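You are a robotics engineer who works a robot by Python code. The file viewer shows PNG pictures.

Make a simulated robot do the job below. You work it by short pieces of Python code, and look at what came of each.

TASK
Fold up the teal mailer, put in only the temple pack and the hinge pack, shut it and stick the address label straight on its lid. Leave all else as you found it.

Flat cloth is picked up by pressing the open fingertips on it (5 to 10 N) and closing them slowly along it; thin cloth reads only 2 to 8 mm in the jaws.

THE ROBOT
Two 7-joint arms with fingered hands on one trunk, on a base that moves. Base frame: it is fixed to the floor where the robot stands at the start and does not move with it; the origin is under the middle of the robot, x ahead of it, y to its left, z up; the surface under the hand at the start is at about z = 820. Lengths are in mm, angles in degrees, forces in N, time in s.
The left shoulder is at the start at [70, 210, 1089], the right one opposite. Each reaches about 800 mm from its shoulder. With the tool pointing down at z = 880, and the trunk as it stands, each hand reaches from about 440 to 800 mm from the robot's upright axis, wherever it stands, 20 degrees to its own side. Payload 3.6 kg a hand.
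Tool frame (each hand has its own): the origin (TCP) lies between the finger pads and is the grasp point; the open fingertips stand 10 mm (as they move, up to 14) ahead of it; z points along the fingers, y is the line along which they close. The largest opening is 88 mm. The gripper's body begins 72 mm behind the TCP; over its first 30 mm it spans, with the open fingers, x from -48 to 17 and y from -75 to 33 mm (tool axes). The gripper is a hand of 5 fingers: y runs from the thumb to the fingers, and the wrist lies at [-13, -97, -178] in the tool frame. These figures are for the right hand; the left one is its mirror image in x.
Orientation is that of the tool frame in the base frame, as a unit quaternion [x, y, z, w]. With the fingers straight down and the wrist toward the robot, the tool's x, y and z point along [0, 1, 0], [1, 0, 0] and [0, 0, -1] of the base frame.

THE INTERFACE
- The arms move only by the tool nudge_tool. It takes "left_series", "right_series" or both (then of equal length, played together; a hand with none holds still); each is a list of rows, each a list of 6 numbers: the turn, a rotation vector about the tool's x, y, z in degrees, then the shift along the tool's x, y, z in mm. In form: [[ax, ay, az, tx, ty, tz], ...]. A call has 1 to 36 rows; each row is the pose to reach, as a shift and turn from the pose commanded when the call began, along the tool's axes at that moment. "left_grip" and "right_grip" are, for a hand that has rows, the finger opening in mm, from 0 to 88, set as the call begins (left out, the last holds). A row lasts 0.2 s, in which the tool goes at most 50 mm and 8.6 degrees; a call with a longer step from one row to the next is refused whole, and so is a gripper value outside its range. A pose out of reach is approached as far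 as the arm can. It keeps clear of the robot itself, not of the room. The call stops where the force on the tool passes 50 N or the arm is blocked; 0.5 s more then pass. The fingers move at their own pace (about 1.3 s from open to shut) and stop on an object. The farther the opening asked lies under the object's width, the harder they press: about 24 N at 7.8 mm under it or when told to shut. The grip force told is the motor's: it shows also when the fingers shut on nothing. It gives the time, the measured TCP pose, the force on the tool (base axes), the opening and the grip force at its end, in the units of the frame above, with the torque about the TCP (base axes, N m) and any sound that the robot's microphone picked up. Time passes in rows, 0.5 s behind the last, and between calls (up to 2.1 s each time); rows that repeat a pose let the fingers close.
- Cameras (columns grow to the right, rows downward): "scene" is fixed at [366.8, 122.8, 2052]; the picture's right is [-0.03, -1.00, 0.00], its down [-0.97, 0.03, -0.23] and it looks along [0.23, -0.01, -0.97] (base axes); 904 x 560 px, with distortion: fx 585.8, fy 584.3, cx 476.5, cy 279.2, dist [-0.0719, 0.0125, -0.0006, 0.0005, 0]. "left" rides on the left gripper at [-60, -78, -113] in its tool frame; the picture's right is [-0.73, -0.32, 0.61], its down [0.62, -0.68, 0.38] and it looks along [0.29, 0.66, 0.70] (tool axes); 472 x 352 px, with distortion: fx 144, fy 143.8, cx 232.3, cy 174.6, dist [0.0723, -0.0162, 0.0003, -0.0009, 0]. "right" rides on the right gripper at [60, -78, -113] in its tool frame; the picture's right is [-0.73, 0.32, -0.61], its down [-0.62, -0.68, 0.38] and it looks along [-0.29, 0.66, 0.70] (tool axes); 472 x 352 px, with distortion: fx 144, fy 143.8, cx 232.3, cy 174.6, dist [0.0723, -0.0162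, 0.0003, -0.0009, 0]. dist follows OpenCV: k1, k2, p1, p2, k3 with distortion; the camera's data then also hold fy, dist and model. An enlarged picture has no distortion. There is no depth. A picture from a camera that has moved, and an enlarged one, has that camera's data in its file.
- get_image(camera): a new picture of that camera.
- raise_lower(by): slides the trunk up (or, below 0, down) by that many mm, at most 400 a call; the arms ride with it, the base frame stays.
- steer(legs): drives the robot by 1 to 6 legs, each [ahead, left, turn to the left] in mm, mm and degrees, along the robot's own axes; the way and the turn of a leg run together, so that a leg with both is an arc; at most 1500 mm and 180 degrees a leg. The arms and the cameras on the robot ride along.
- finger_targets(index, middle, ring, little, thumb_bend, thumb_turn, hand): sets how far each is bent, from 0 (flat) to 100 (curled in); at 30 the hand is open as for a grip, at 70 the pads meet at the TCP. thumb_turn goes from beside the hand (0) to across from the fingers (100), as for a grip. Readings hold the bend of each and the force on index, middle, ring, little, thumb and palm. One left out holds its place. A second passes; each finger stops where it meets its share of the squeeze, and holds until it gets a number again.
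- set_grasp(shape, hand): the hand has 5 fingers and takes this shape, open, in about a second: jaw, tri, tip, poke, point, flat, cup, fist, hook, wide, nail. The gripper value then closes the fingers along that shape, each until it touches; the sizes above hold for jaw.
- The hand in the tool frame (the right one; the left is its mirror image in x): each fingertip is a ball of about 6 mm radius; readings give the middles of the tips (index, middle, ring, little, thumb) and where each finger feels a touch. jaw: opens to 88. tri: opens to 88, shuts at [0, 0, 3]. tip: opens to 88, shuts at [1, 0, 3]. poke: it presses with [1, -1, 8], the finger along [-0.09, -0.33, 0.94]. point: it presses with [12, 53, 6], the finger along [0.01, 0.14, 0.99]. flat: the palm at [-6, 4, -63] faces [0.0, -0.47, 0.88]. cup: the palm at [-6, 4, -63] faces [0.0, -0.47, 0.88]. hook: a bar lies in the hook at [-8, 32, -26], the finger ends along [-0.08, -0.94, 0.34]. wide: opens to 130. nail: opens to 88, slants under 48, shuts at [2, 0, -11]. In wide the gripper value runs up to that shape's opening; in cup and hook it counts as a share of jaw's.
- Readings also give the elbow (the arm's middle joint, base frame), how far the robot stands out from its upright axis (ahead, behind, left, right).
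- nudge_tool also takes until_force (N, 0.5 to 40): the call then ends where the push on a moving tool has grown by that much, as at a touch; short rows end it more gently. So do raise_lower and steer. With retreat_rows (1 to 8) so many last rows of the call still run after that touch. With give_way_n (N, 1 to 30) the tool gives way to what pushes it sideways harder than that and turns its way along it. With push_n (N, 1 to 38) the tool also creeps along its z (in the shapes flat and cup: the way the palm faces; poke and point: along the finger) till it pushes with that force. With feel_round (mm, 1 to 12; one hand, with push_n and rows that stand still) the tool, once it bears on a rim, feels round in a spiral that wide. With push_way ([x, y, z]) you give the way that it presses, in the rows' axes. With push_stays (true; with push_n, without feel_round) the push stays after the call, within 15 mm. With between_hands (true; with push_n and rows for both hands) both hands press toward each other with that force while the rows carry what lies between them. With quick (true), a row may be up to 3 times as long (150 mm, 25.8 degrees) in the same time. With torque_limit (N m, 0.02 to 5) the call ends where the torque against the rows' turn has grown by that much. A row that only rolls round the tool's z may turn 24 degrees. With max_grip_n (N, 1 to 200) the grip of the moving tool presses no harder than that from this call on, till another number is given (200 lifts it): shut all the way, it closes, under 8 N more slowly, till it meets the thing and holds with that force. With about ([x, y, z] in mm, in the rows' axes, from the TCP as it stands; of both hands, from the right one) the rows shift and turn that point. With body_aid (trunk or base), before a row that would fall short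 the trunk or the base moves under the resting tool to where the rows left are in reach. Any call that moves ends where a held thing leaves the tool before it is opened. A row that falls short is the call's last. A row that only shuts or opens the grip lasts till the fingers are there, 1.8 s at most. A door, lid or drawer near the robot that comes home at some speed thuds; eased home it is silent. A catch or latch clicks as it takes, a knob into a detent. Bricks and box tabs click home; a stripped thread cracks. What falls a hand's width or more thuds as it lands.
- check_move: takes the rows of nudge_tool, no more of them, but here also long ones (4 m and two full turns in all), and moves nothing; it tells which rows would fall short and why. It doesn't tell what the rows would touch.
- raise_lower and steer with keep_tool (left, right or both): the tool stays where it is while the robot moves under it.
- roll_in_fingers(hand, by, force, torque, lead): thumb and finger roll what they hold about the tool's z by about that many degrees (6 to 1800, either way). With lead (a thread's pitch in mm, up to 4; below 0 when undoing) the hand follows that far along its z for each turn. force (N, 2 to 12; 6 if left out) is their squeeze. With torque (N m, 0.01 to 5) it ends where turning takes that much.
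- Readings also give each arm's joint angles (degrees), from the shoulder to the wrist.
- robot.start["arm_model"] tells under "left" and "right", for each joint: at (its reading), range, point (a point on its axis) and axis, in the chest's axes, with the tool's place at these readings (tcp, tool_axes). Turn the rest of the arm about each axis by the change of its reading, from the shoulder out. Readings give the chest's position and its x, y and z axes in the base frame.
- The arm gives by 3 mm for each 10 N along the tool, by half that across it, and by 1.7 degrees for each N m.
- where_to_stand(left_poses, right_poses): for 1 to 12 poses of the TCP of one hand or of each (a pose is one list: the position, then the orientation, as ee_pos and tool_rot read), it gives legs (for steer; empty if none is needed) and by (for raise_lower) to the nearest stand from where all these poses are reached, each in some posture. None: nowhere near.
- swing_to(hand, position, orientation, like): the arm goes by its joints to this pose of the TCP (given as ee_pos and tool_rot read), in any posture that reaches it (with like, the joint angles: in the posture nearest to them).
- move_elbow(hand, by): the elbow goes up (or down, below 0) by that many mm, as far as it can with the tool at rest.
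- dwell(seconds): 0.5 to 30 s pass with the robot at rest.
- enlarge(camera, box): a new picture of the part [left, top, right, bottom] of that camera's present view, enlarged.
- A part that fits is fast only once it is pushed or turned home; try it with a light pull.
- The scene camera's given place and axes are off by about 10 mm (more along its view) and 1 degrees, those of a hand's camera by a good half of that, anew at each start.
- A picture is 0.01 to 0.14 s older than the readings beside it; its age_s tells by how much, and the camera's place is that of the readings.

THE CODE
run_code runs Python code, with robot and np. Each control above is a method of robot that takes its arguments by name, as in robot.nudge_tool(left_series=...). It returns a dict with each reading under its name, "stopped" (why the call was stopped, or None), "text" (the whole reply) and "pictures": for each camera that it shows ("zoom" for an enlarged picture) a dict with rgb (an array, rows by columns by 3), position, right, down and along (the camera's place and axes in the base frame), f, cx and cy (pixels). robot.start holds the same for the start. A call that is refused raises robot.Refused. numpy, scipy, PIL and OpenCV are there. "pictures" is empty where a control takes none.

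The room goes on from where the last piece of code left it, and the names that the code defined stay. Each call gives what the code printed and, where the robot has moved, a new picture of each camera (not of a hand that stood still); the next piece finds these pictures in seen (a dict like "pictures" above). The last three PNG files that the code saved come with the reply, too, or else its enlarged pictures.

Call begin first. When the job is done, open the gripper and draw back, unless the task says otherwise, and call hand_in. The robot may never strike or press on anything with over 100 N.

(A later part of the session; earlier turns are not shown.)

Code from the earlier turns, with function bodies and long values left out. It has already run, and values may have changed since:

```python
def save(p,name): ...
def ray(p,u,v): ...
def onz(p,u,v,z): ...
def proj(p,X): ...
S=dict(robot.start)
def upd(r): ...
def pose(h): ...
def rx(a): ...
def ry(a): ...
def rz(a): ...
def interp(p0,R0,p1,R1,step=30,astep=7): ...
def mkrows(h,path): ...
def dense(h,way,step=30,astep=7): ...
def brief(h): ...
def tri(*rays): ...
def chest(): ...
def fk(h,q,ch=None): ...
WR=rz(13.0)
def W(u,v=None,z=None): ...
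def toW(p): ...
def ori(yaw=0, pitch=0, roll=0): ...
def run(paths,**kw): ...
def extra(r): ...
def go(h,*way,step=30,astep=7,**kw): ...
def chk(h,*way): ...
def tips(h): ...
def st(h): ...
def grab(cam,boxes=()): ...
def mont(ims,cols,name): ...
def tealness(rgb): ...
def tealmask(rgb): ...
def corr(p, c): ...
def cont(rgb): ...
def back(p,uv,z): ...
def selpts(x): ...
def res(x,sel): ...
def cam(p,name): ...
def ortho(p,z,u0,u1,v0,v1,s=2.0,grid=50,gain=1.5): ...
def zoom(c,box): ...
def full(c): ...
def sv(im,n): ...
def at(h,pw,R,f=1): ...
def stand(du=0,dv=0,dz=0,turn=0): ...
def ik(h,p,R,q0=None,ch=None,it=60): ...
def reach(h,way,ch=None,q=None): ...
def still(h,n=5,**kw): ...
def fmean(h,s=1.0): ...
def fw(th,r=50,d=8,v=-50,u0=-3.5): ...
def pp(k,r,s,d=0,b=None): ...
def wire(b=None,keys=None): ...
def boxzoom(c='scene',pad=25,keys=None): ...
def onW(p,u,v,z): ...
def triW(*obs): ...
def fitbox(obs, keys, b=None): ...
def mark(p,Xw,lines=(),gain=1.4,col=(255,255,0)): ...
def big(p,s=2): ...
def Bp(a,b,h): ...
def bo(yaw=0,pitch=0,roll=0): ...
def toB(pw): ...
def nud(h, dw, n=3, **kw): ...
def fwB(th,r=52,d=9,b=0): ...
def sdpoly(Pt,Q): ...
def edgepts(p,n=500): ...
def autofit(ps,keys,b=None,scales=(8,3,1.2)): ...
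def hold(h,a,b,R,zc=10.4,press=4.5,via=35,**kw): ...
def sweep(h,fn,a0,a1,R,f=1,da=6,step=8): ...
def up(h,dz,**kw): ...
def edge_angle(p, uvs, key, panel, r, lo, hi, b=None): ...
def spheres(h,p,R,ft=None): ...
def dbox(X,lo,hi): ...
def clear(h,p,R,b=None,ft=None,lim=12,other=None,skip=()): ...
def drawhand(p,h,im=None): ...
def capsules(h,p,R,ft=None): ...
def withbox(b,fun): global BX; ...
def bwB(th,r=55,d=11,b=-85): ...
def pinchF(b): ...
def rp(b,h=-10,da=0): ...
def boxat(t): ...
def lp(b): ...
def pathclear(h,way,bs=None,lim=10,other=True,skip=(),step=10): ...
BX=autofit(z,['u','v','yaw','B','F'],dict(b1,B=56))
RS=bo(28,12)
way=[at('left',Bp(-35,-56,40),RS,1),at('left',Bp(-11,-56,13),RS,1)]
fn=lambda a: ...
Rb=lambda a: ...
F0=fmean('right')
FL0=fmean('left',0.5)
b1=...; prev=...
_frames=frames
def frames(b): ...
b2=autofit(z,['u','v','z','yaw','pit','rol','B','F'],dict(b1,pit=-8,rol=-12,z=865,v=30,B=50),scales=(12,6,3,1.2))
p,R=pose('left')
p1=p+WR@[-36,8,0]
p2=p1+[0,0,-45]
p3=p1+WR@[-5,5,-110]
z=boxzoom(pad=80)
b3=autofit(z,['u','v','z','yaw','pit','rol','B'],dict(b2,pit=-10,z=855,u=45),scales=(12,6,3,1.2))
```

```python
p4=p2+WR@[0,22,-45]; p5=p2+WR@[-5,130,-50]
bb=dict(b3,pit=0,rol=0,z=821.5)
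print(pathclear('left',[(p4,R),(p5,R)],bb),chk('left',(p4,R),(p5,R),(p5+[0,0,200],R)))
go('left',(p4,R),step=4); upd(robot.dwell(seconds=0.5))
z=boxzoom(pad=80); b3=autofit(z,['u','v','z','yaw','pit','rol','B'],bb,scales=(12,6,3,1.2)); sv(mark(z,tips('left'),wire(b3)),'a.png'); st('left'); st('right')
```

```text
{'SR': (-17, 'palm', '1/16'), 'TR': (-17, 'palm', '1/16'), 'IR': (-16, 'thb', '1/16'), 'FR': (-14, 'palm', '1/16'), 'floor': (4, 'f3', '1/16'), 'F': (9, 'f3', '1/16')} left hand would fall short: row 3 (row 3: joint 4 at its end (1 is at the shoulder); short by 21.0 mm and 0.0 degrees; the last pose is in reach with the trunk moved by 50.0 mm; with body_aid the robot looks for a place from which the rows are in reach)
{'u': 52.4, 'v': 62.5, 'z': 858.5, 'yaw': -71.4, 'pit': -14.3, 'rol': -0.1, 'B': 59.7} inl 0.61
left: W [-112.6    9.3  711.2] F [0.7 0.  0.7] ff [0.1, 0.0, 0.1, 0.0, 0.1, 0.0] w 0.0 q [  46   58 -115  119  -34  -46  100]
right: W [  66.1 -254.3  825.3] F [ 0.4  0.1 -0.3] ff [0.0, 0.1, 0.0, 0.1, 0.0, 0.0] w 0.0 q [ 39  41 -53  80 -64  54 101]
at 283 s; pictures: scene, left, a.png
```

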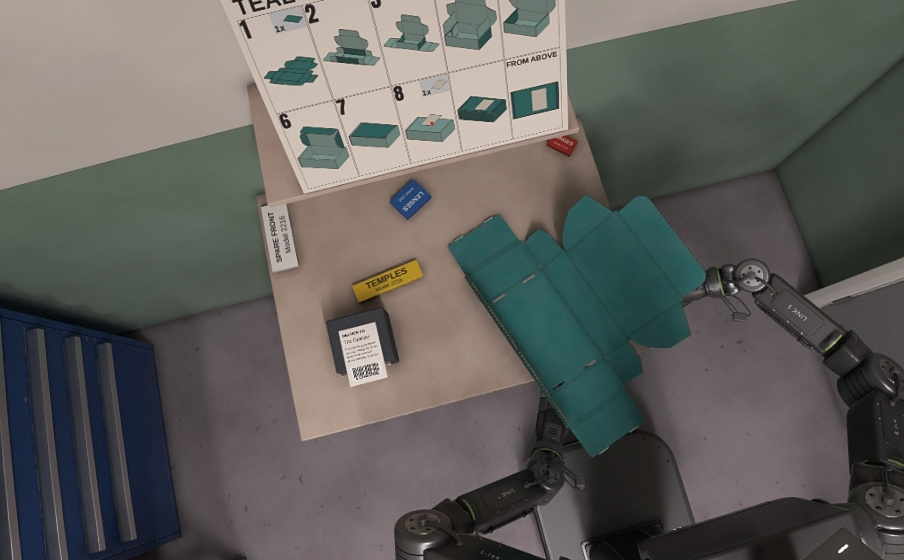

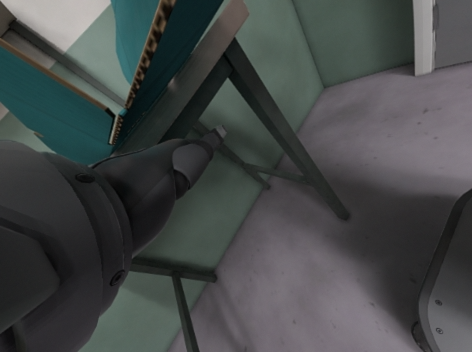

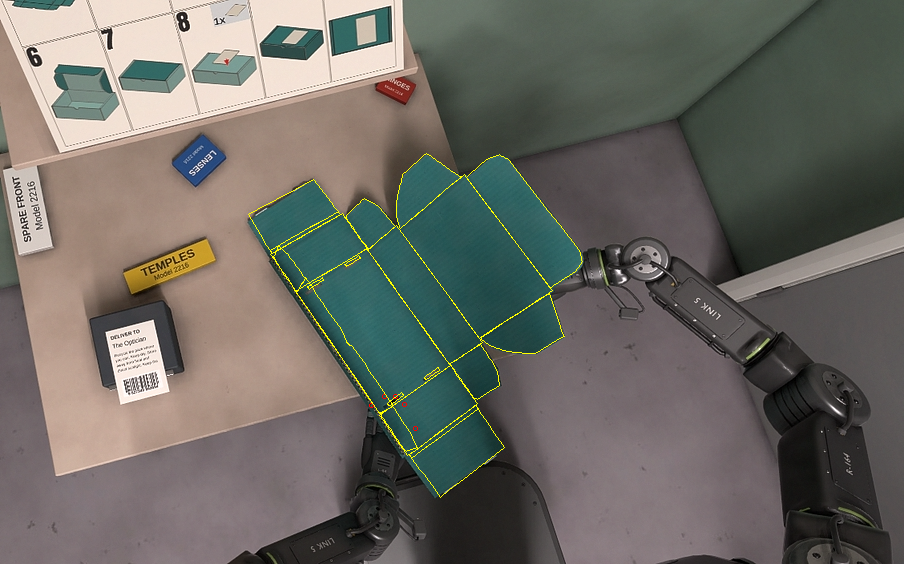

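```python
BX=autofit(z,['u','v','yaw','B','F'],dict(b3,pit=0,rol=0,z=821.5,B=47,v=66),scales=(12,6,3,1.2)); sv(mark(z,[],wire()),'a.png')
p,R=pose('left')
way=[(p+WR@[-5,120,-5],R),(W(-100,150,850),ori(-33,12))]
print(pathclear('left',way),chk('left',*way))
go('left',*way,step=15); st('left')
FLATL=np.array(S['left_fingertips']); print(FLATL)
JAW0=np.array([[-5,6,3],[9,6,3],[23,6,0],[36,8,-10],[0,-7,3.]])
b130=dict(BX,B=131,F=90)
res_=[]
for name,ft,pits in(('flat',FLATL,(0,8,15)),('shut',JAW0,(15,30,45))):
  for yaw in(45,60,75,90):
    for pit in pits:
      for a in(40,55,70,85):
        R=bo(yaw,pit);low=(ft@R.T)[:,2].argmin();ps=at('left',Bp(a,-10,7.5),R,ft[low])
        c=clear('left',*ps,b130,ft,lim=60,skip=('floor','table','SR','TR','IR'))
        res_.append((c[0][0],name,yaw,pit,a,low,c[:3]))
for a in(55,70,85):
    for x in sorted([x for x in res_ if x[4]==a],key=lambda x:-x[0])[:4]: print(x)
```

```text
{'u': 51.2, 'v': 66.0, 'yaw': -71.4, 'B': 46.0, 'F': 88.1} inl 0.57
{'table': (1, 't2', '21/28')} every row is in reach
left: W [-99.5 149.6 852.1] F [-0.8 -0.  -0.1] ff [0.1, 0.0, 0.1, 0.1, 0.0, 0.0] w 0.0 q [ 48  97 -94 133   2 -12  64]
[[ -9.4  77.9 -17.3]
 [  9.2  87.  -13.7]
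 [ 27.2  82.5 -20.2]
 [ 45.5  63.1 -29.9]
 [-33.6  47.7 -39.4]]
(-2, 'shut', 45, 15, 55, np.int64(4), [(-2, 'T', 'wrist'), (-1, 'L', 'palm'), (2, 'F', 'palm')])
(-11, 'flat', 90, 15, 55, np.int64(1), [(-11, 'LR', 'cuff'), (8, 'F', 'palm'), (8, 'FR', 'palm')])
(-11, 'shut', 45, 30, 55, np.int64(4), [(-11, 'F', 'palm'), (-5, 'FR', 'cam'), (11, 'L', 'palm')])
(-12, 'shut', 60, 30, 55, np.int64(4), [(-12, 'F', 'palm'), (-4, 'FR', 'cuff'), (6, 'L', 'palm')])
(-8, 'flat', 75, 15, 70, np.int64(1), [(-8, 'FR', 'cuff'), (-3, 'F', 'palm'), (6, 'LR', 'wrist')])
(-8, 'shut', 45, 30, 70, np.int64(4), [(-8, 'F', 'cuff'), (0, 'L', 'palm'), (4, 'FR', 'cam')])
(-10, 'shut', 90, 45, 70, np.int64(4), [(-10, 'BR', 'brk'), (-9, 'L', 'palm'), (-9, 'LR', 'wrist')])
(-13, 'shut', 45, 15, 70, np.int64(4), [(-13, 'L', 'palm'), (-13, 'T', 'wrist'), (-4, 'LR', 'cam')])
(-5, 'flat', 75, 15, 85, np.int64(1), [(-5, 'LR', 'cuff'), (3, 'B', 'tht'), (5, 'FR', 'cuff')])
(-11, 'flat', 60, 8, 85, np.int64(1), [(-11, 'F', 'palm'), (-6, 'FR', 'palm'), (-3, 'LR', 'wrist')])
(-13, 'flat', 90, 15, 85, np.int64(1), [(-13, 'B', 'thb'), (-13, 'BR', 'thb'), (-13, 'LR', 'cuff')])
(-13, 'shut', 45, 30, 85, np.int64(4), [(-13, 'F', 'cuff'), (-12, 'L', 'palm'), (-8, 'B', 'f0')])
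at 288 s; pictures: scene, left, a.png
```

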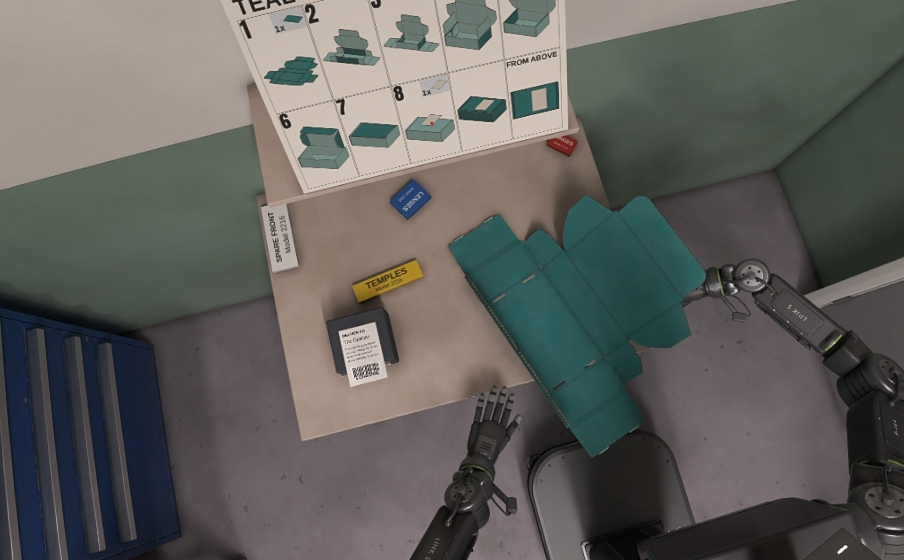

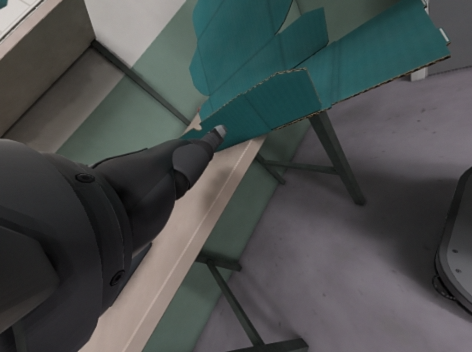

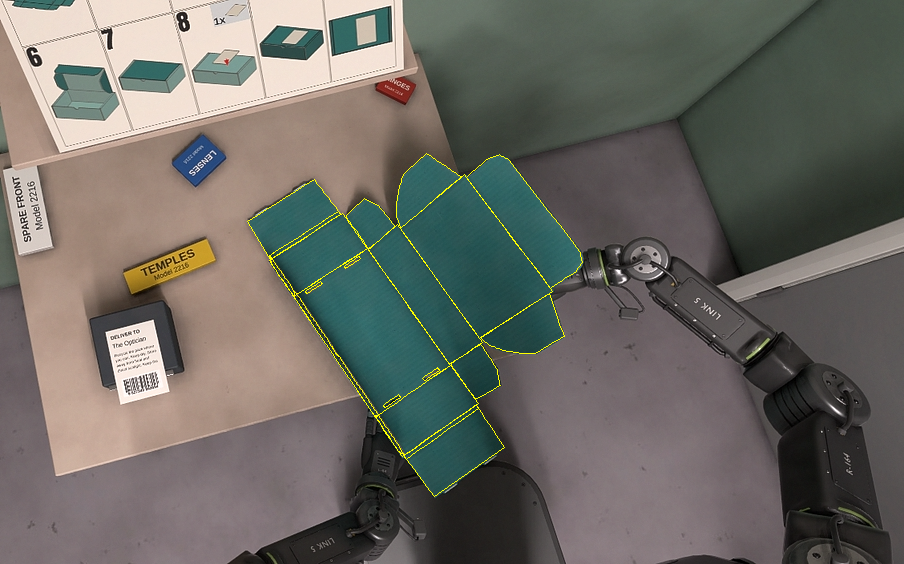

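```python
res_=[]
for name,ft,pits in(('flat',FLATL,(0,8,15,20)),('shut',JAW0,(30,45))):
  for yaw in(60,72,84,95):
    for pit in pits:
     for rol in(0,):
      for a in(45,55,65,75,85):
        R=bo(yaw,pit,rol);low=(ft@R.T)[:,2].argmin();ps=at('left',Bp(a,-62,7.5),R,ft[low])
        c=clear('left',*ps,b130,ft,lim=60,skip=('floor','table','SR','TR','IR'))
        res_.append((c[0][0],name,yaw,pit,a,int(low),c[:3]))
for a in(45,55,65,75,85):
    for x in sorted([x for x in res_ if x[4]==a],key=lambda x:-x[0])[:3]: print(x)
for pit in(0,8,15,20): print(pit,np.round((FLATL@ori(0,pit).T)[:,2],1))
```

```text
(3, 'flat', 95, 8, 45, 1, [(3, 'F', 't3'), (6, 'FR', 'palm'), (6, 'LR', 'palm')])
(3, 'flat', 95, 15, 45, 1, [(3, 'F', 't3'), (7, 'FR', 'palm'), (11, 'BR', 'thb')])
(3, 'flat', 95, 20, 45, 1, [(3, 'F', 't3'), (7, 'FR', 'palm'), (16, 'BR', 'thb')])
(9, 'flat', 95, 20, 55, 1, [(9, 'BR', 'thb'), (13, 'F', 't3'), (16, 'B', 'tht')])
(3, 'flat', 95, 15, 55, 1, [(3, 'BR', 'thb'), (13, 'B', 'tht'), (13, 'F', 't3')])
(-2, 'flat', 84, 8, 55, 1, [(-2, 'FR', 'palm'), (7, 'F', 'f3'), (12, 'LR', 'palm')])
(7, 'flat', 84, 15, 65, 1, [(7, 'FR', 'palm'), (9, 'BR', 'thb'), (12, 'B', 'tht')])
(7, 'flat', 84, 20, 65, 1, [(7, 'FR', 'palm'), (15, 'B', 'tht'), (15, 'BR', 'thb')])
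(5, 'flat', 84, 8, 65, 1, [(5, 'BR', 'thb'), (7, 'LR', 'palm'), (8, 'B', 'tht')])
(7, 'flat', 84, 20, 75, 1, [(7, 'B', 'tht'), (7, 'BR', 'thb'), (17, 'FR', 'palm')])
(2, 'flat', 84, 15, 75, 1, [(2, 'BR', 'thb'), (5, 'B', 'tht'), (16, 'LR', 'palm')])
(-1, 'flat', 72, 8, 75, 1, [(-1, 'FR', 'palm'), (9, 'B', 'tht'), (9, 'BR', 'tht')])
(6, 'flat', 72, 20, 85, 1, [(6, 'FR', 'palm'), (8, 'B', 'tht'), (8, 'BR', 'tht')])
(5, 'flat', 72, 15, 85, 1, [(5, 'B', 'tht'), (5, 'BR', 'tht'), (7, 'FR', 'palm')])
(1, 'flat', 72, 8, 85, 1, [(1, 'B', 'tht'), (1, 'BR', 'tht'), (7, 'LR', 'palm')])
0 [17.3 13.7 20.2 29.9 39.4]
8 [28.  25.7 31.5 38.4 45.7]
15 [36.9 35.8 40.9 45.2 50.4]
20 [42.9 42.6 47.2 49.7 53.3]
at 288 s; pictures: none, as the robot has not moved
```

```python
RH=bo(82,19,-4)
print(np.round((FLATL@RH.T)@WR@rz(BX['yaw']),1).tolist())
hp=lambda h:at('left',Bp(70,-55,h),RH,FLATL[1])
way=[(W(-95,140,900),ori(-25,12)),hp(125),hp(11)]
print(pathclear('left',way),chk('left',*way),clear('left',*hp(7),b130,lim=15))
for du,dv,dz in((0,0,0),(-50,60,0),(-60,100,30),(-100,100,0)): print(du,dv,dz,reach('left',way,stand(du,dv,dz)))
fn=lambda a:bwB(a,float(np.interp(a,[0,60,90,130],[62,60,59,54])),9,-62)
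Rb=lambda a:ori(72,float(np.interp(a,[45,90,130],[30,28,22])))
for a in(45,60,90,110,130): print(a,clear('right',*at('right',fn(a),Rb(a),0),dict(BX,B=a),other=hp(7)))
rw=[at('right',fn(a),Rb(a),0) for a in(36,60,90,110,135)]
print(chk('right',*rw),pathclear('right',rw[:1]))
for du,dv,dz in((0,0,0),(-50,60,0),(-60,100,30),(-100,100,0)): print(du,dv,dz,reach('right',rw,stand(du,dv,dz)))
```

```text
[[17.5, 66.0, 42.3], [0.8, 78.7, 40.6], [-18.2, 75.3, 44.1], [-39.9, 57.1, 45.7], [34.9, 27.0, 54.9]]
{'FR': (6, 'palm', '34/36'), 'floor': (4, 't1', '36/36'), 'table': (6, 't1', '36/36')} left hand would fall short: row 2, 3 (row 2: joint 4 at its end (1 is at the shoulder); short by 176.0 mm and 33.0 degrees; another posture of the arm reaches the last pose; with body_aid the robot looks for a place from which the rows are in reach) [(0, 'floor', 't1'), (2, 'table', 't1'), (4, 'FR', 'palm'), (12, 'B', 'tht'), (13, 'BR', 'tht'), (15, 'SR', 'thb')]
0 0 0 ok j4:2, ok j6:0, ok j4:19
-50 60 0 ok j4:5, ok j6:4, ok j6:19
-60 100 30 ok j4:8, ok j6:7, ok j6:20
-100 100 0 ok j4:12, ok j6:2, ok j6:17
45 [(-1, 'B', 't0'), (5, 'L', 't1'), (11, 'LR', 'tht')]
60 [(-1, 'B', 't0'), (7, 'L', 't0')]
90 [(-1, 'B', 't0'), (8, 'L', 't0')]
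110 [(-1, 'B', 't0'), (11, 'L', 't0')]
130 [(-1, 'B', 't0')]
every row is in reach {'B': (9, 't0', '6/6')}
0 0 0 ok j6:46, ok j6:52, ok j4:48, ok j4:46, ok j3:33
-50 60 0 ok j6:34, ok j6:39, ok j6:46, ok j6:51, ok j6:56
-60 100 30 ok j6:26, ok j6:32, ok j6:39, ok j6:44, ok j6:49
-100 100 0 ok j6:21, ok j6:28, ok j6:35, ok j6:40, ok j6:44
at 288 s; pictures: scene
```

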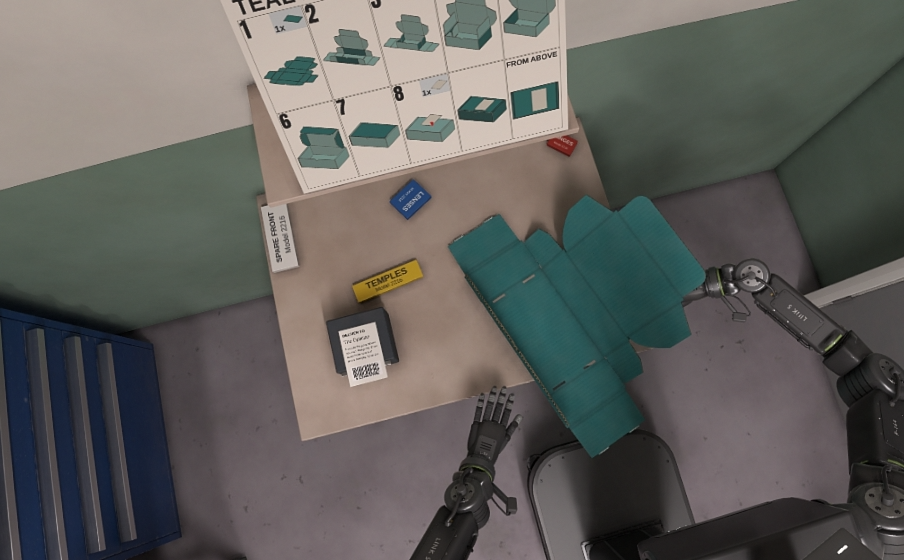

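```python
r=upd(robot.steer(legs=[[-120,50,0]],keep_tool='both')); print(extra(r),toW(S['chest position'])); st('left'); st('right')
RH=bo(84,20,0)
print(np.round((FLATL@RH.T)@WR@rz(BX['yaw']),1).tolist())
hp=lambda h,a=71:at('left',Bp(a,-55,h),RH,FLATL[1])
way=[(W(-85,140,895),ori(-20,12)),at('left',Bp(50,-50,105),bo(70,12),FLATL[1]),hp(80,82),hp(11)]
print(pathclear('left',way),chk('left',*way),clear('left',*hp(7),b130,lim=15)); print(chk('right',*rw))
```

```text
cut short: leg 1 [-538.9  -96.5 1184.7]
left: W [-98.3 151.1 852.4] F [-0.2 -0.5  0.5] ff [0.0, 0.0, 0.0, 0.1, 0.0, 0.0] w 0.0 q [ 54  79 -88 122  33 -22  40]
right: W [  66.2 -253.   823.8] F [-0.5 -0.2  0.6] ff [0.0, 0.0, 0.1, 0.1, 0.0, 0.0] w 0.0 q [ 56  24 -52  34 -61  73  82]
[[16.4, 65.9, 42.9], [-1.1, 77.6, 42.6], [-19.7, 73.1, 47.2], [-40.1, 53.6, 49.7], [36.7, 27.7, 53.3]]
{'floor': (4, 't1', '34/34'), 'table': (6, 't1', '34/34')} every row is in reach [(0, 'floor', 't1'), (2, 'table', 't1'), (10, 'BR', 'thb'), (11, 'B', 'tht'), (11, 'SR', 'thb'), (13, 'FR', 'palm')]
every row is in reach
at 291 s; pictures: scene
```

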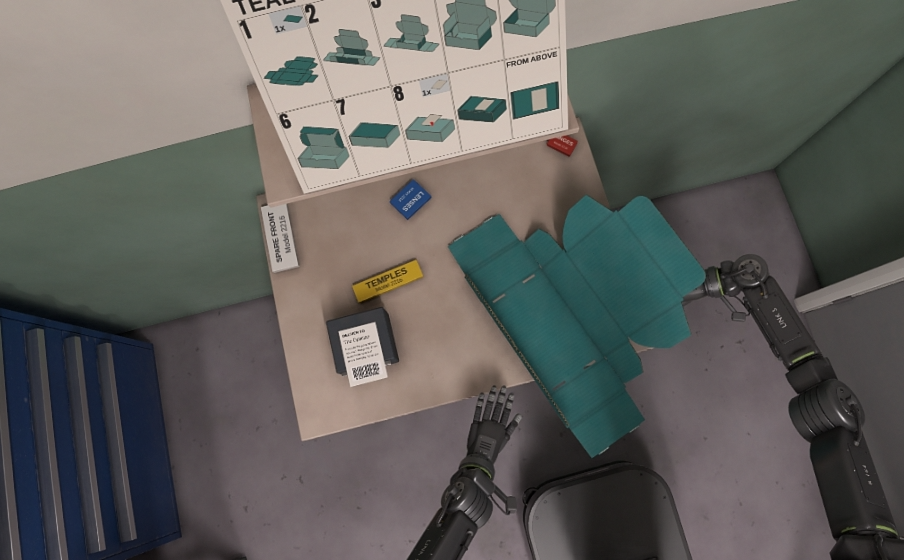

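```python
go('left',*way,step=15); FL0=fmean('left',0.5)
go('left',hp(2),step=2); st('left'); print(fmean('left')-FL0,S.get('left_touch'),toB(tips('left')))
```

```text
left: W [-53.4 -46.  781.3] F [-0.4  0.7  2.9] ff [0.6, 1.3, 0.0, 0.0, 0.0, 0.0] w 0.0 q [  89   -1 -147  103   27  -82  152]
[-0.1 -0.6  1.7] [[-9.0, 79.2, -16.2], [8.8, 87.1, -13.2], [27.4, 80.5, -15.8], None, None] [[  90.2  -66.7    5.8]
 [  72.1  -54.9    6.7]
 [  53.7  -61.6    6.7]
 [  32.8  -81.     8.6]
 [ 109.5 -107.2   12.2]]
at 300 s; pictures: scene, left
```

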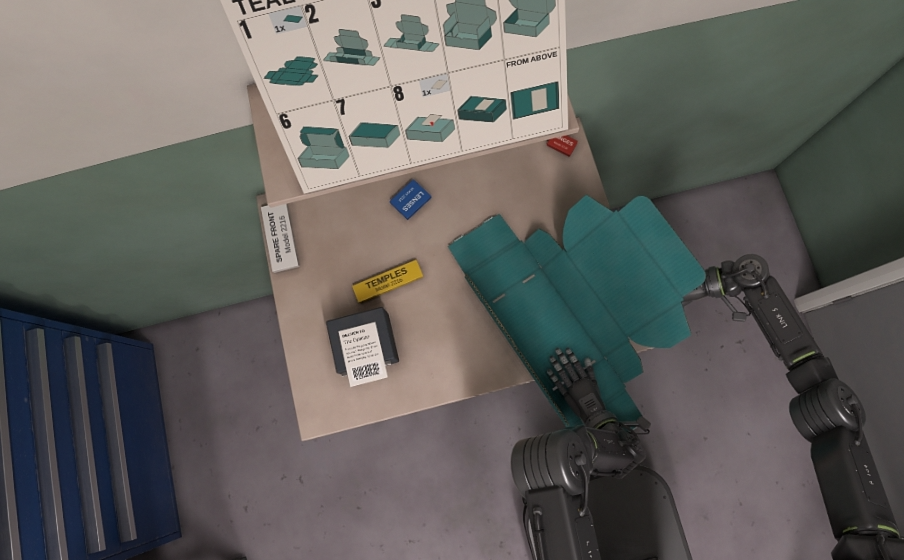

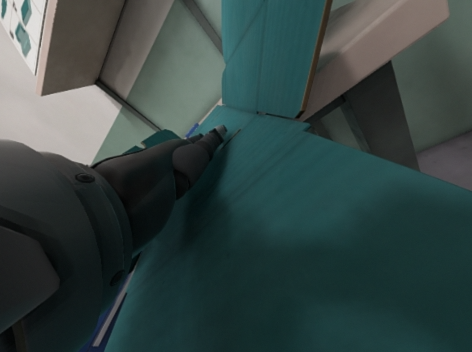

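```python
print(S['left_bend'])
r=upd(robot.finger_targets(hand='left',index=14,middle=14,ring=14,little=6)); print(fmean('left')-FL0); st('left'); print(S['left_bend'],S.get('left_touch'),toB(tips('left')))
z=boxzoom(pad=60); b1=autofit(z,['u','v','yaw','B']); sv(mark(z,[],wire(b1)),'a.png')
```

```text
[0.0, 0.0, 1.0, 0.0, 32.0, 0.0]
[ 3.6  1.2 10.4]
left: W [-50.8 -46.2 783.5] F [ 3.4  1.2 10. ] ff [3.8, 3.2, 2.5, 0.1, 0.1, 0.0] w 30.5 q [  90   -1 -147  103   27  -82  152]
[3.0, 3.0, 5.0, 7.0, 32.0, 0.0] [[-8.6, 75.8, -13.0], [8.1, 85.3, -8.7], [26.8, 76.1, -11.8], None, None] [[  90.2  -68.     3.8]
 [  72.7  -57.3    4.3]
 [  53.3  -62.3    5.5]
 [  33.9  -81.4    8.4]
 [ 110.5 -106.    15.3]]
{'u': 54.8, 'v': 59.0, 'yaw': -71.6, 'B': 49.6} inl 0.55
at 302 s; pictures: scene, left, a.png
```

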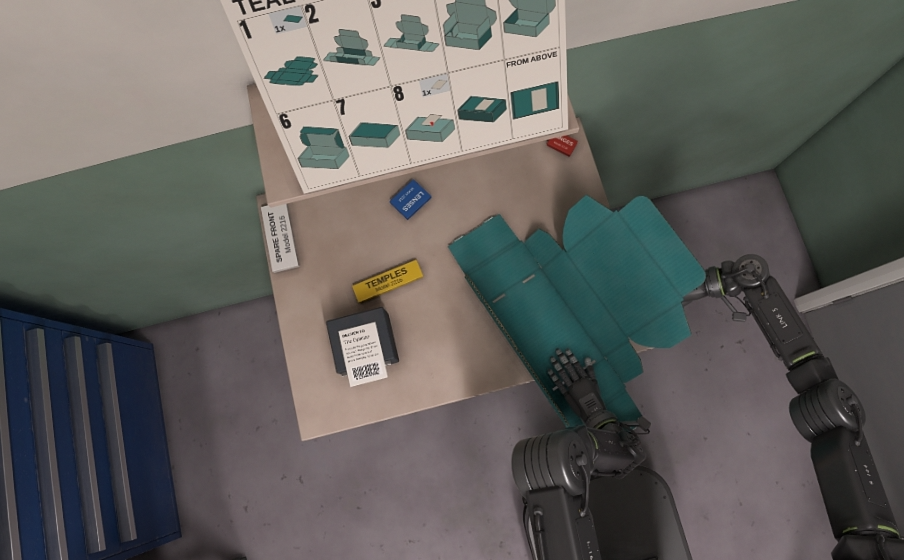

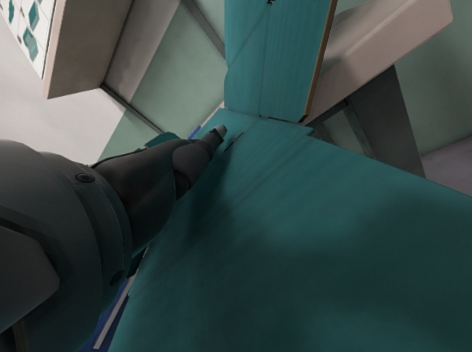

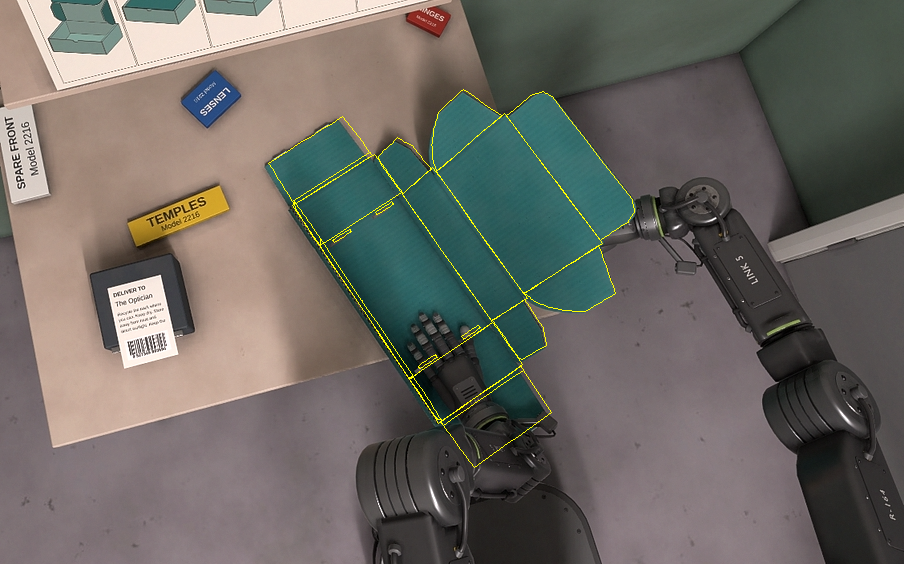

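```python
b1=autofit(z,['u','v','yaw','B'],scales=(2,1)); BX=b1
def armpts(h): return toW(fk(h,S[h+'_joint angles'])[2][[1,3,5]])
print(armpts('left'),armpts('right'))
go('right',at('right',fn(36),Rb(36),0),step=8); F0=fmean('right',0.5)
prev=36
for th in (70,92):
    rr=sweep('right',fn,prev,th,Rb,0,da=5); prev=th
    print(th,fmean('right',0.5)-F0,S['right_finger forces'],'L',np.array(S['left_force'])@WR-FL0,S['left_finger forces'],toB(tips('left'))[1])
    z=boxzoom(pad=60); b1=autofit(z,['u','v','yaw','B'],dict(BX,B=th-6),scales=(4,2,1))
    if rr['stopped'] or abs(b1['yaw']-BX['yaw'])>3: break
sv(mark(z,[],wire(b1)),'a.png'); sv(mark(big(full('left')),[],wire(b1)),'b.png'); sv(mark(big(full('right')),[],wire(b1)),'c.png')
```

```text
{'u': 51.8, 'v': 66.1, 'yaw': -71.5, 'B': 45.9} inl 0.6
[[-469.8  111.5 1187.1]
 [-163.7   88.8 1159.8]
 [-205.6  -67.9  916.2]] [[-471.2 -309.1 1186.5]
 [-222.4 -412.  1036.7]
 [  55.7 -419.5  945.8]]
70 [ 0.2 -1.  -2.3] [2.0, 0.1, 0.0, 0.1, 0.1, 0.0] L [ 2.1  1.4 10.2] [4.5, 2.7, 2.1, 0.0, 0.0, 0.0] [ 72.7 -58.2   4.2]
{'u': 51.6, 'v': 66.3, 'yaw': -71.5, 'B': 63.8} inl 0.6
92 [ 0.2 -2.1 -0.5] [3.1, 0.0, 0.0, 0.1, 0.1, 0.0] L [2.4 1.8 9.8] [5.2, 2.2, 2.0, 0.0, 0.1, 0.0] [ 72.6 -58.4   4.3]
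{'u': 51.8, 'v': 66.5, 'yaw': -71.5, 'B': 87.7} inl 0.56
at 310 s; pictures: scene, right, a.png, b.png, c.png
```

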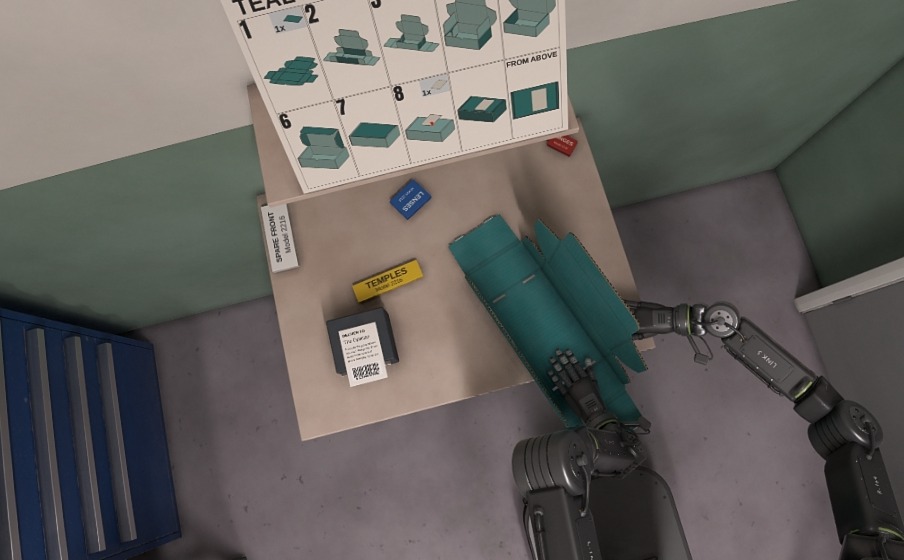

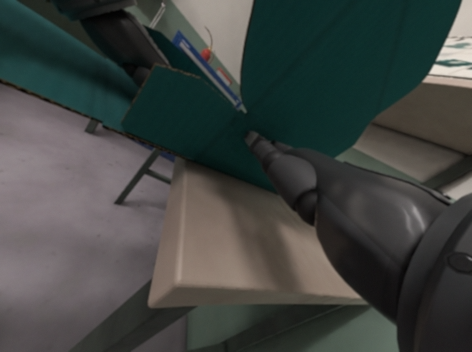

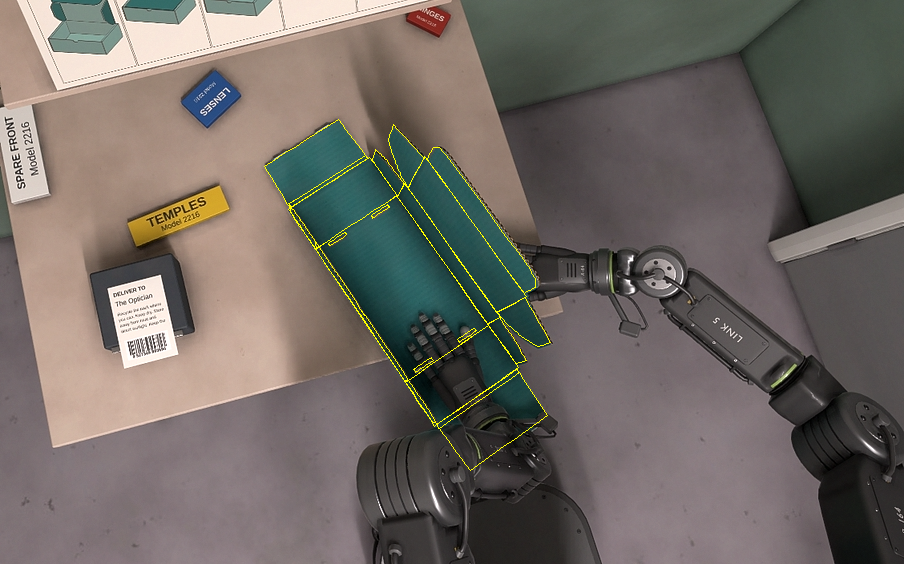

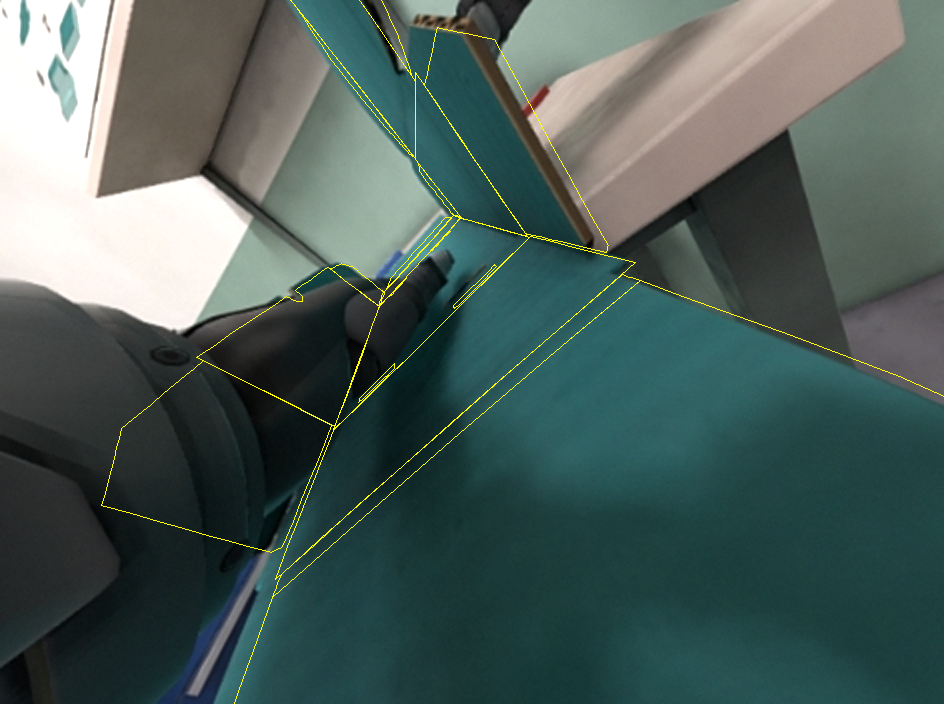

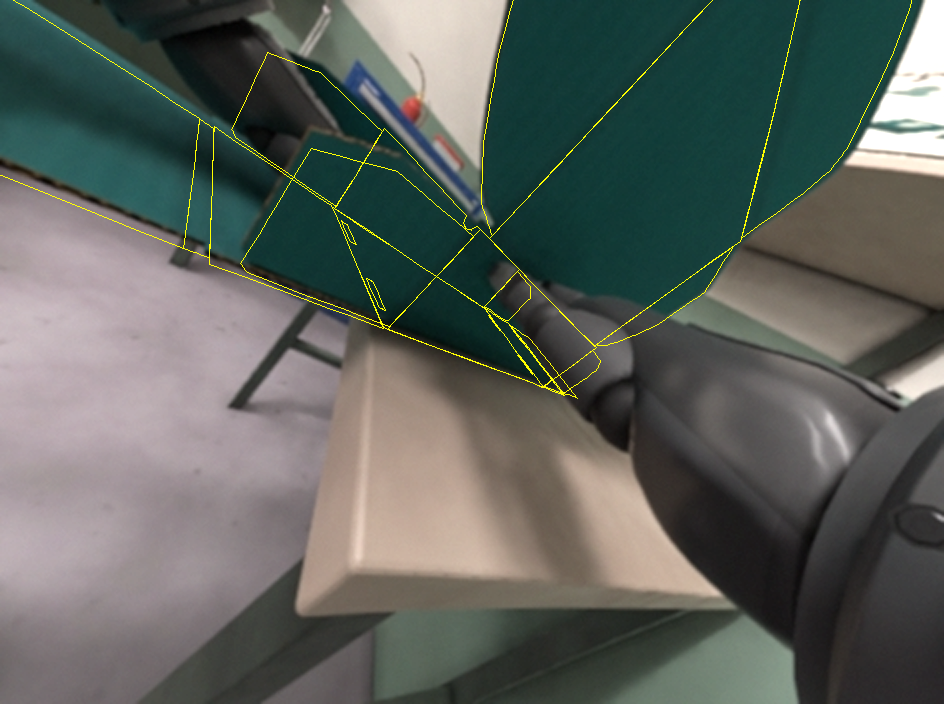

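```python
prev=92
for th in (108,124):
    rr=sweep('right',fn,prev,th,Rb,0,da=4); prev=th
    print(th,fmean('right',0.5)-F0,S['right_finger forces'],'L',np.array(S['left_force'])@WR-FL0,S['left_finger forces'],toB(tips('left'))[1])
    z=boxzoom(pad=60); b1=autofit(z,['u','v','yaw','B'],dict(BX,B=th-4),scales=(4,2,1))
    if rr['stopped'] or abs(b1['yaw']-BX['yaw'])>3: break
sv(mark(z,[],wire(b1)),'a.png')
sweep('right',fn,prev,70,Rb,0,da=5); upd(robot.dwell(seconds=1))
z=boxzoom(pad=60); b1=autofit(z,['u','v','yaw','B'],dict(BX,B=86),scales=(4,2,1)); sv(mark(z,[],wire(b1)),'b.png')
```

```text
108 [-0.3 -1.9  1.5] [2.6, 0.0, 0.0, 0.1, 0.0, 0.0] L [1.1 1.4 9.2] [5.4, 1.8, 2.0, 0.1, 0.0, 0.0] [ 71.7 -57.4   3.9]
{'u': 58.0, 'v': 76.0, 'yaw': -70.1, 'B': 101.6} inl 0.37
124 [ 0.3 -3.1  1.4] [3.4, 0.1, 0.0, 0.0, 0.0, 0.1] L [1.2 1.3 9.2] [6.0, 1.8, 1.5, 0.0, 0.0, 0.0] [ 71.9 -57.4   3.9]
{'u': 51.3, 'v': 66.7, 'yaw': -71.4, 'B': 106.5} inl 0.46
{'u': 51.6, 'v': 66.6, 'yaw': -71.5, 'B': 78.7} inl 0.59
at 318 s; pictures: scene, right, a.png, b.png
```

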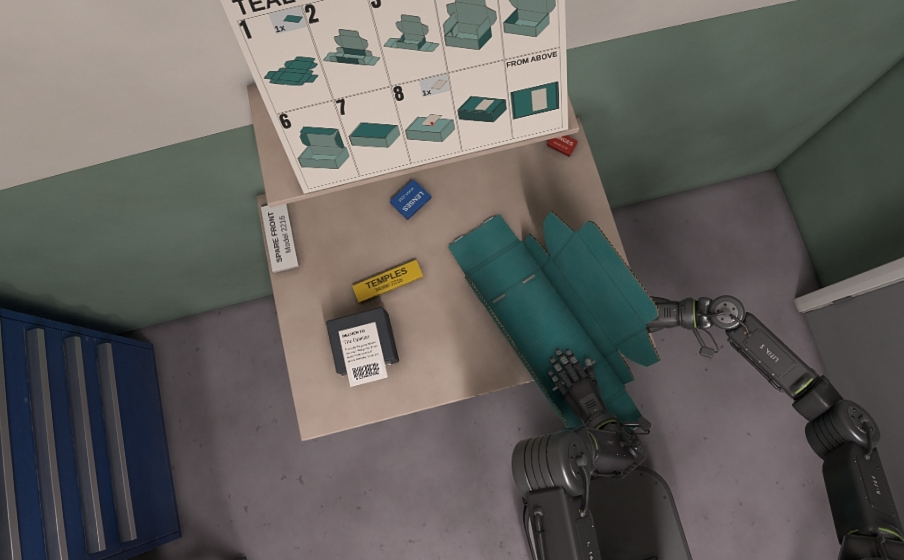

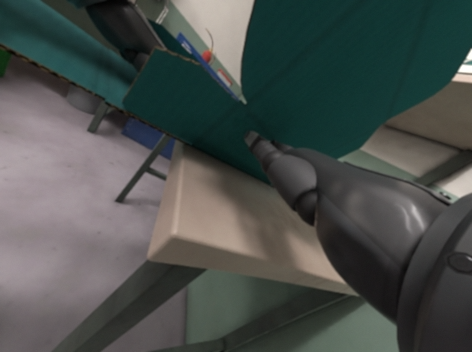

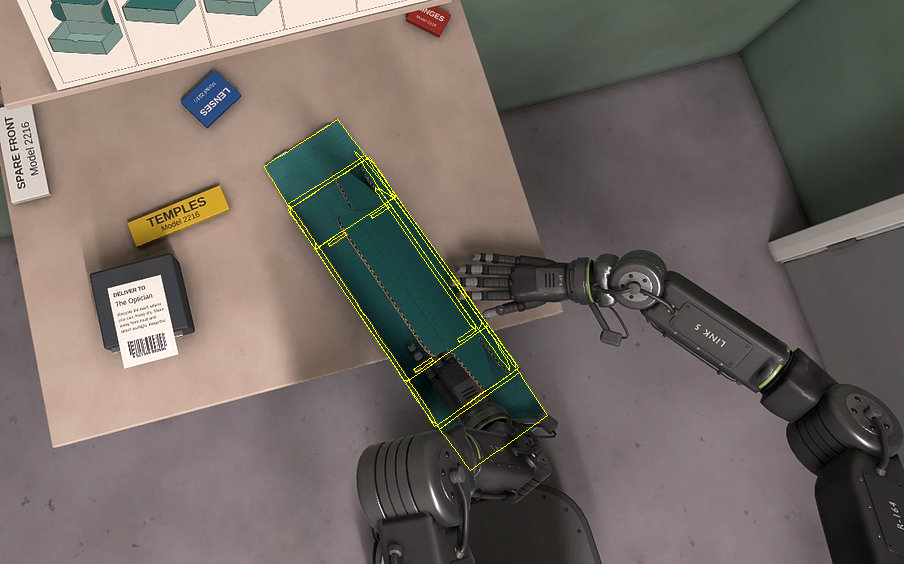

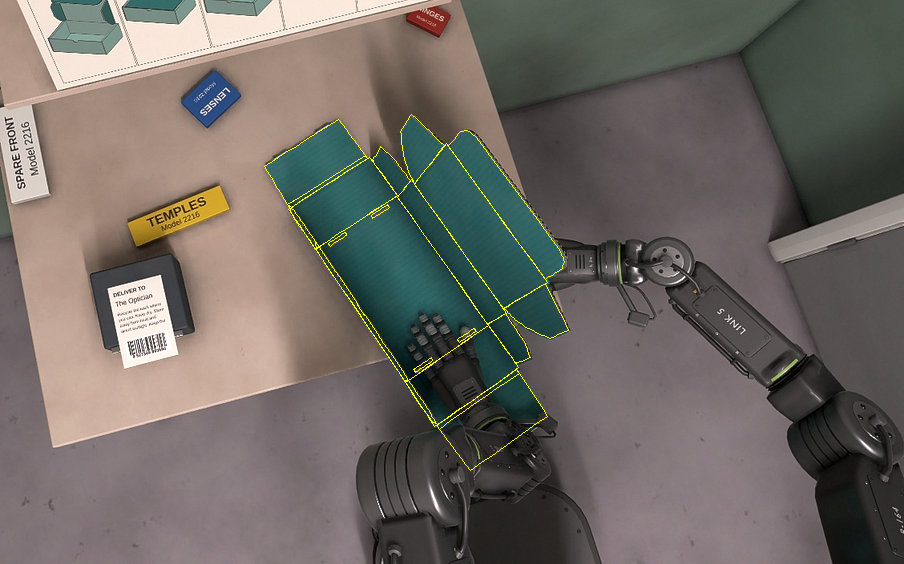

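```python
print(clear('left',*pose('left'),dict(BX,B=132),lim=15))
sweep('right',fn,70,134,Rb,0,da=4); print(fmean('right',0.5)-F0,S['right_finger forces'],S['left_finger forces'])
z=boxzoom(pad=60); sv(mark(z,[],wire(dict(BX,B=130))),'a.png')
sweep('right',fn,134,70,Rb,0,da=5); upd(robot.dwell(seconds=1))
z=boxzoom(pad=60); b1=autofit(z,['u','v','yaw','B'],dict(BX,B=88),scales=(4,2,1)); sv(mark(z,[],wire(b1)),'b.png')
```

```text
[(-3, 'floor', 't0'), (-1, 'table', 't0'), (7, 'SR', 'thb'), (11, 'B', 'tht'), (11, 'BR', 'thb'), (15, 'FR', 'palm'), (15, 'TR', 'thb')]
[ 0.8 -1.5  2.3] [3.1, 0.1, 0.1, 0.0, 0.0, 0.0] [6.5, 1.3, 1.2, 0.0, 0.1, 0.0]
{'u': 51.3, 'v': 66.8, 'yaw': -71.5, 'B': 89.6} inl 0.57
at 327 s; pictures: scene, right, a.png, b.png
```

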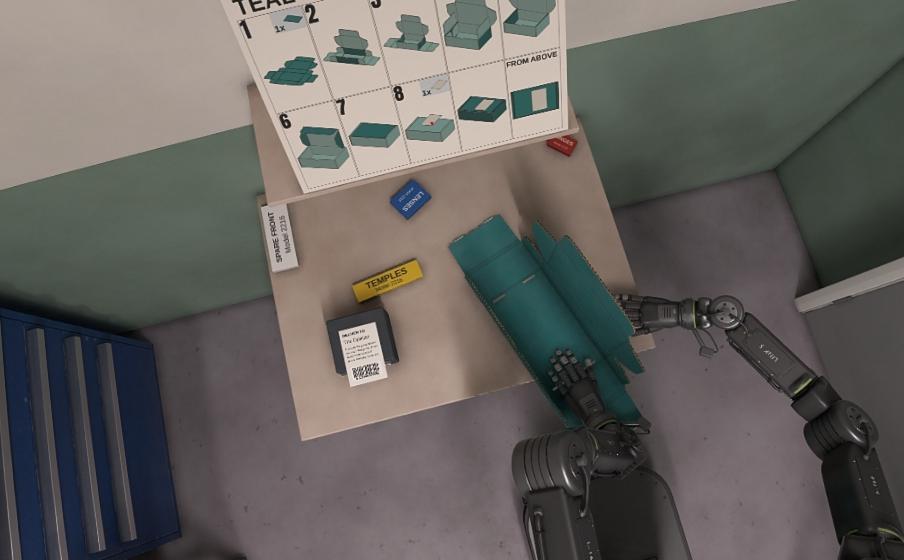

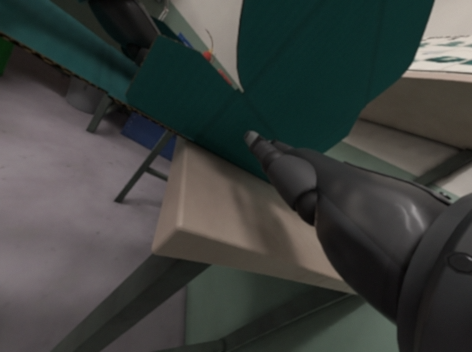

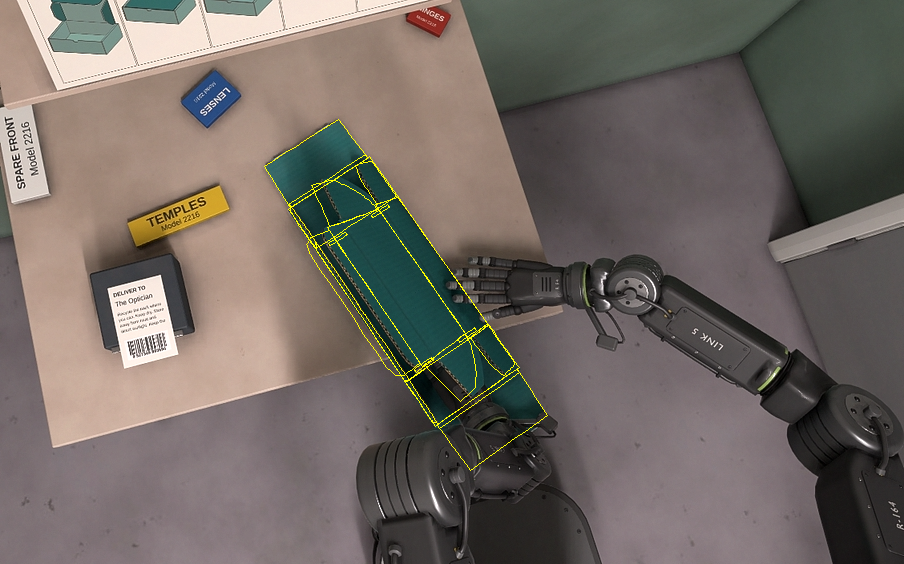

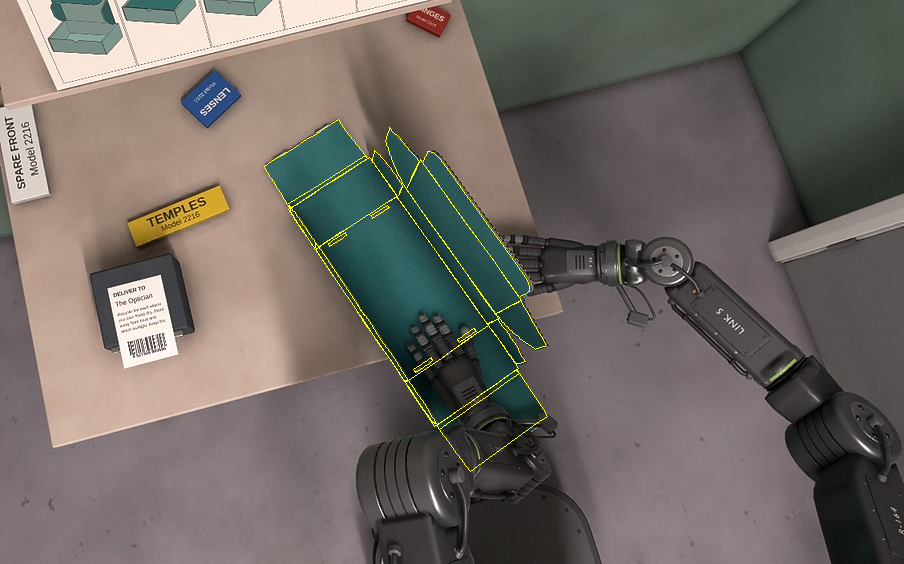

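```python
BX=b1
upd(robot.set_grasp(shape='flat',hand='left'))
way=[hp(25),hp(80,80),at('left',Bp(40,-50,110),bo(65,10),FLATL[1]),(W(-40,110,935),ori(-35,8))]
print(pathclear('left',way,skip=('floor','table'))); c=chk('left',*way); print(c)
if c.startswith('every'):
    go('left',*way,step=15); st('left')
    upd(robot.set_grasp(shape='jaw',hand='left'))
go('right',at('right',Bp(230,-120,90),ori(65,22),0),step=15)
upd(robot.finger_targets(hand='right',index=0,middle=100,ring=100,little=100)); upd(robot.dwell(seconds=2)); print(S['right_fingertips'],S['right_bend'])
z=boxzoom(pad=60); BX=autofit(z,['u','v','yaw','B','F'],scales=(3,1)); sv(mark(z,[],wire()),'a.png')
sv(drawhand(zoom('scene',[620,270,780,380]),'right'),'b.png')
```

```text
{}
every row is in reach
left: W [-44.5 110.9 936.1] F [-0.2 -0.1  0. ] ff [0.0, 0.0, 0.0, 0.0, 0.0, 0.0] w 0.0 q [ 117   62 -140  120   52  -22   47]
[[10.3, 81.0, -20.6], [-7.9, -18.3, -24.3], [-19.0, -19.6, -37.8], [-30.5, -18.7, -38.2], [34.1, 46.3, -39.4]] [0.0, 87.0, 91.0, 90.0, 33.0, 14.0]
{'u': 51.3, 'v': 66.1, 'yaw': -71.5, 'B': 89.3, 'F': 82.2} inl 0.78
at 339 s; pictures: scene, right, left, a.png, b.png
```

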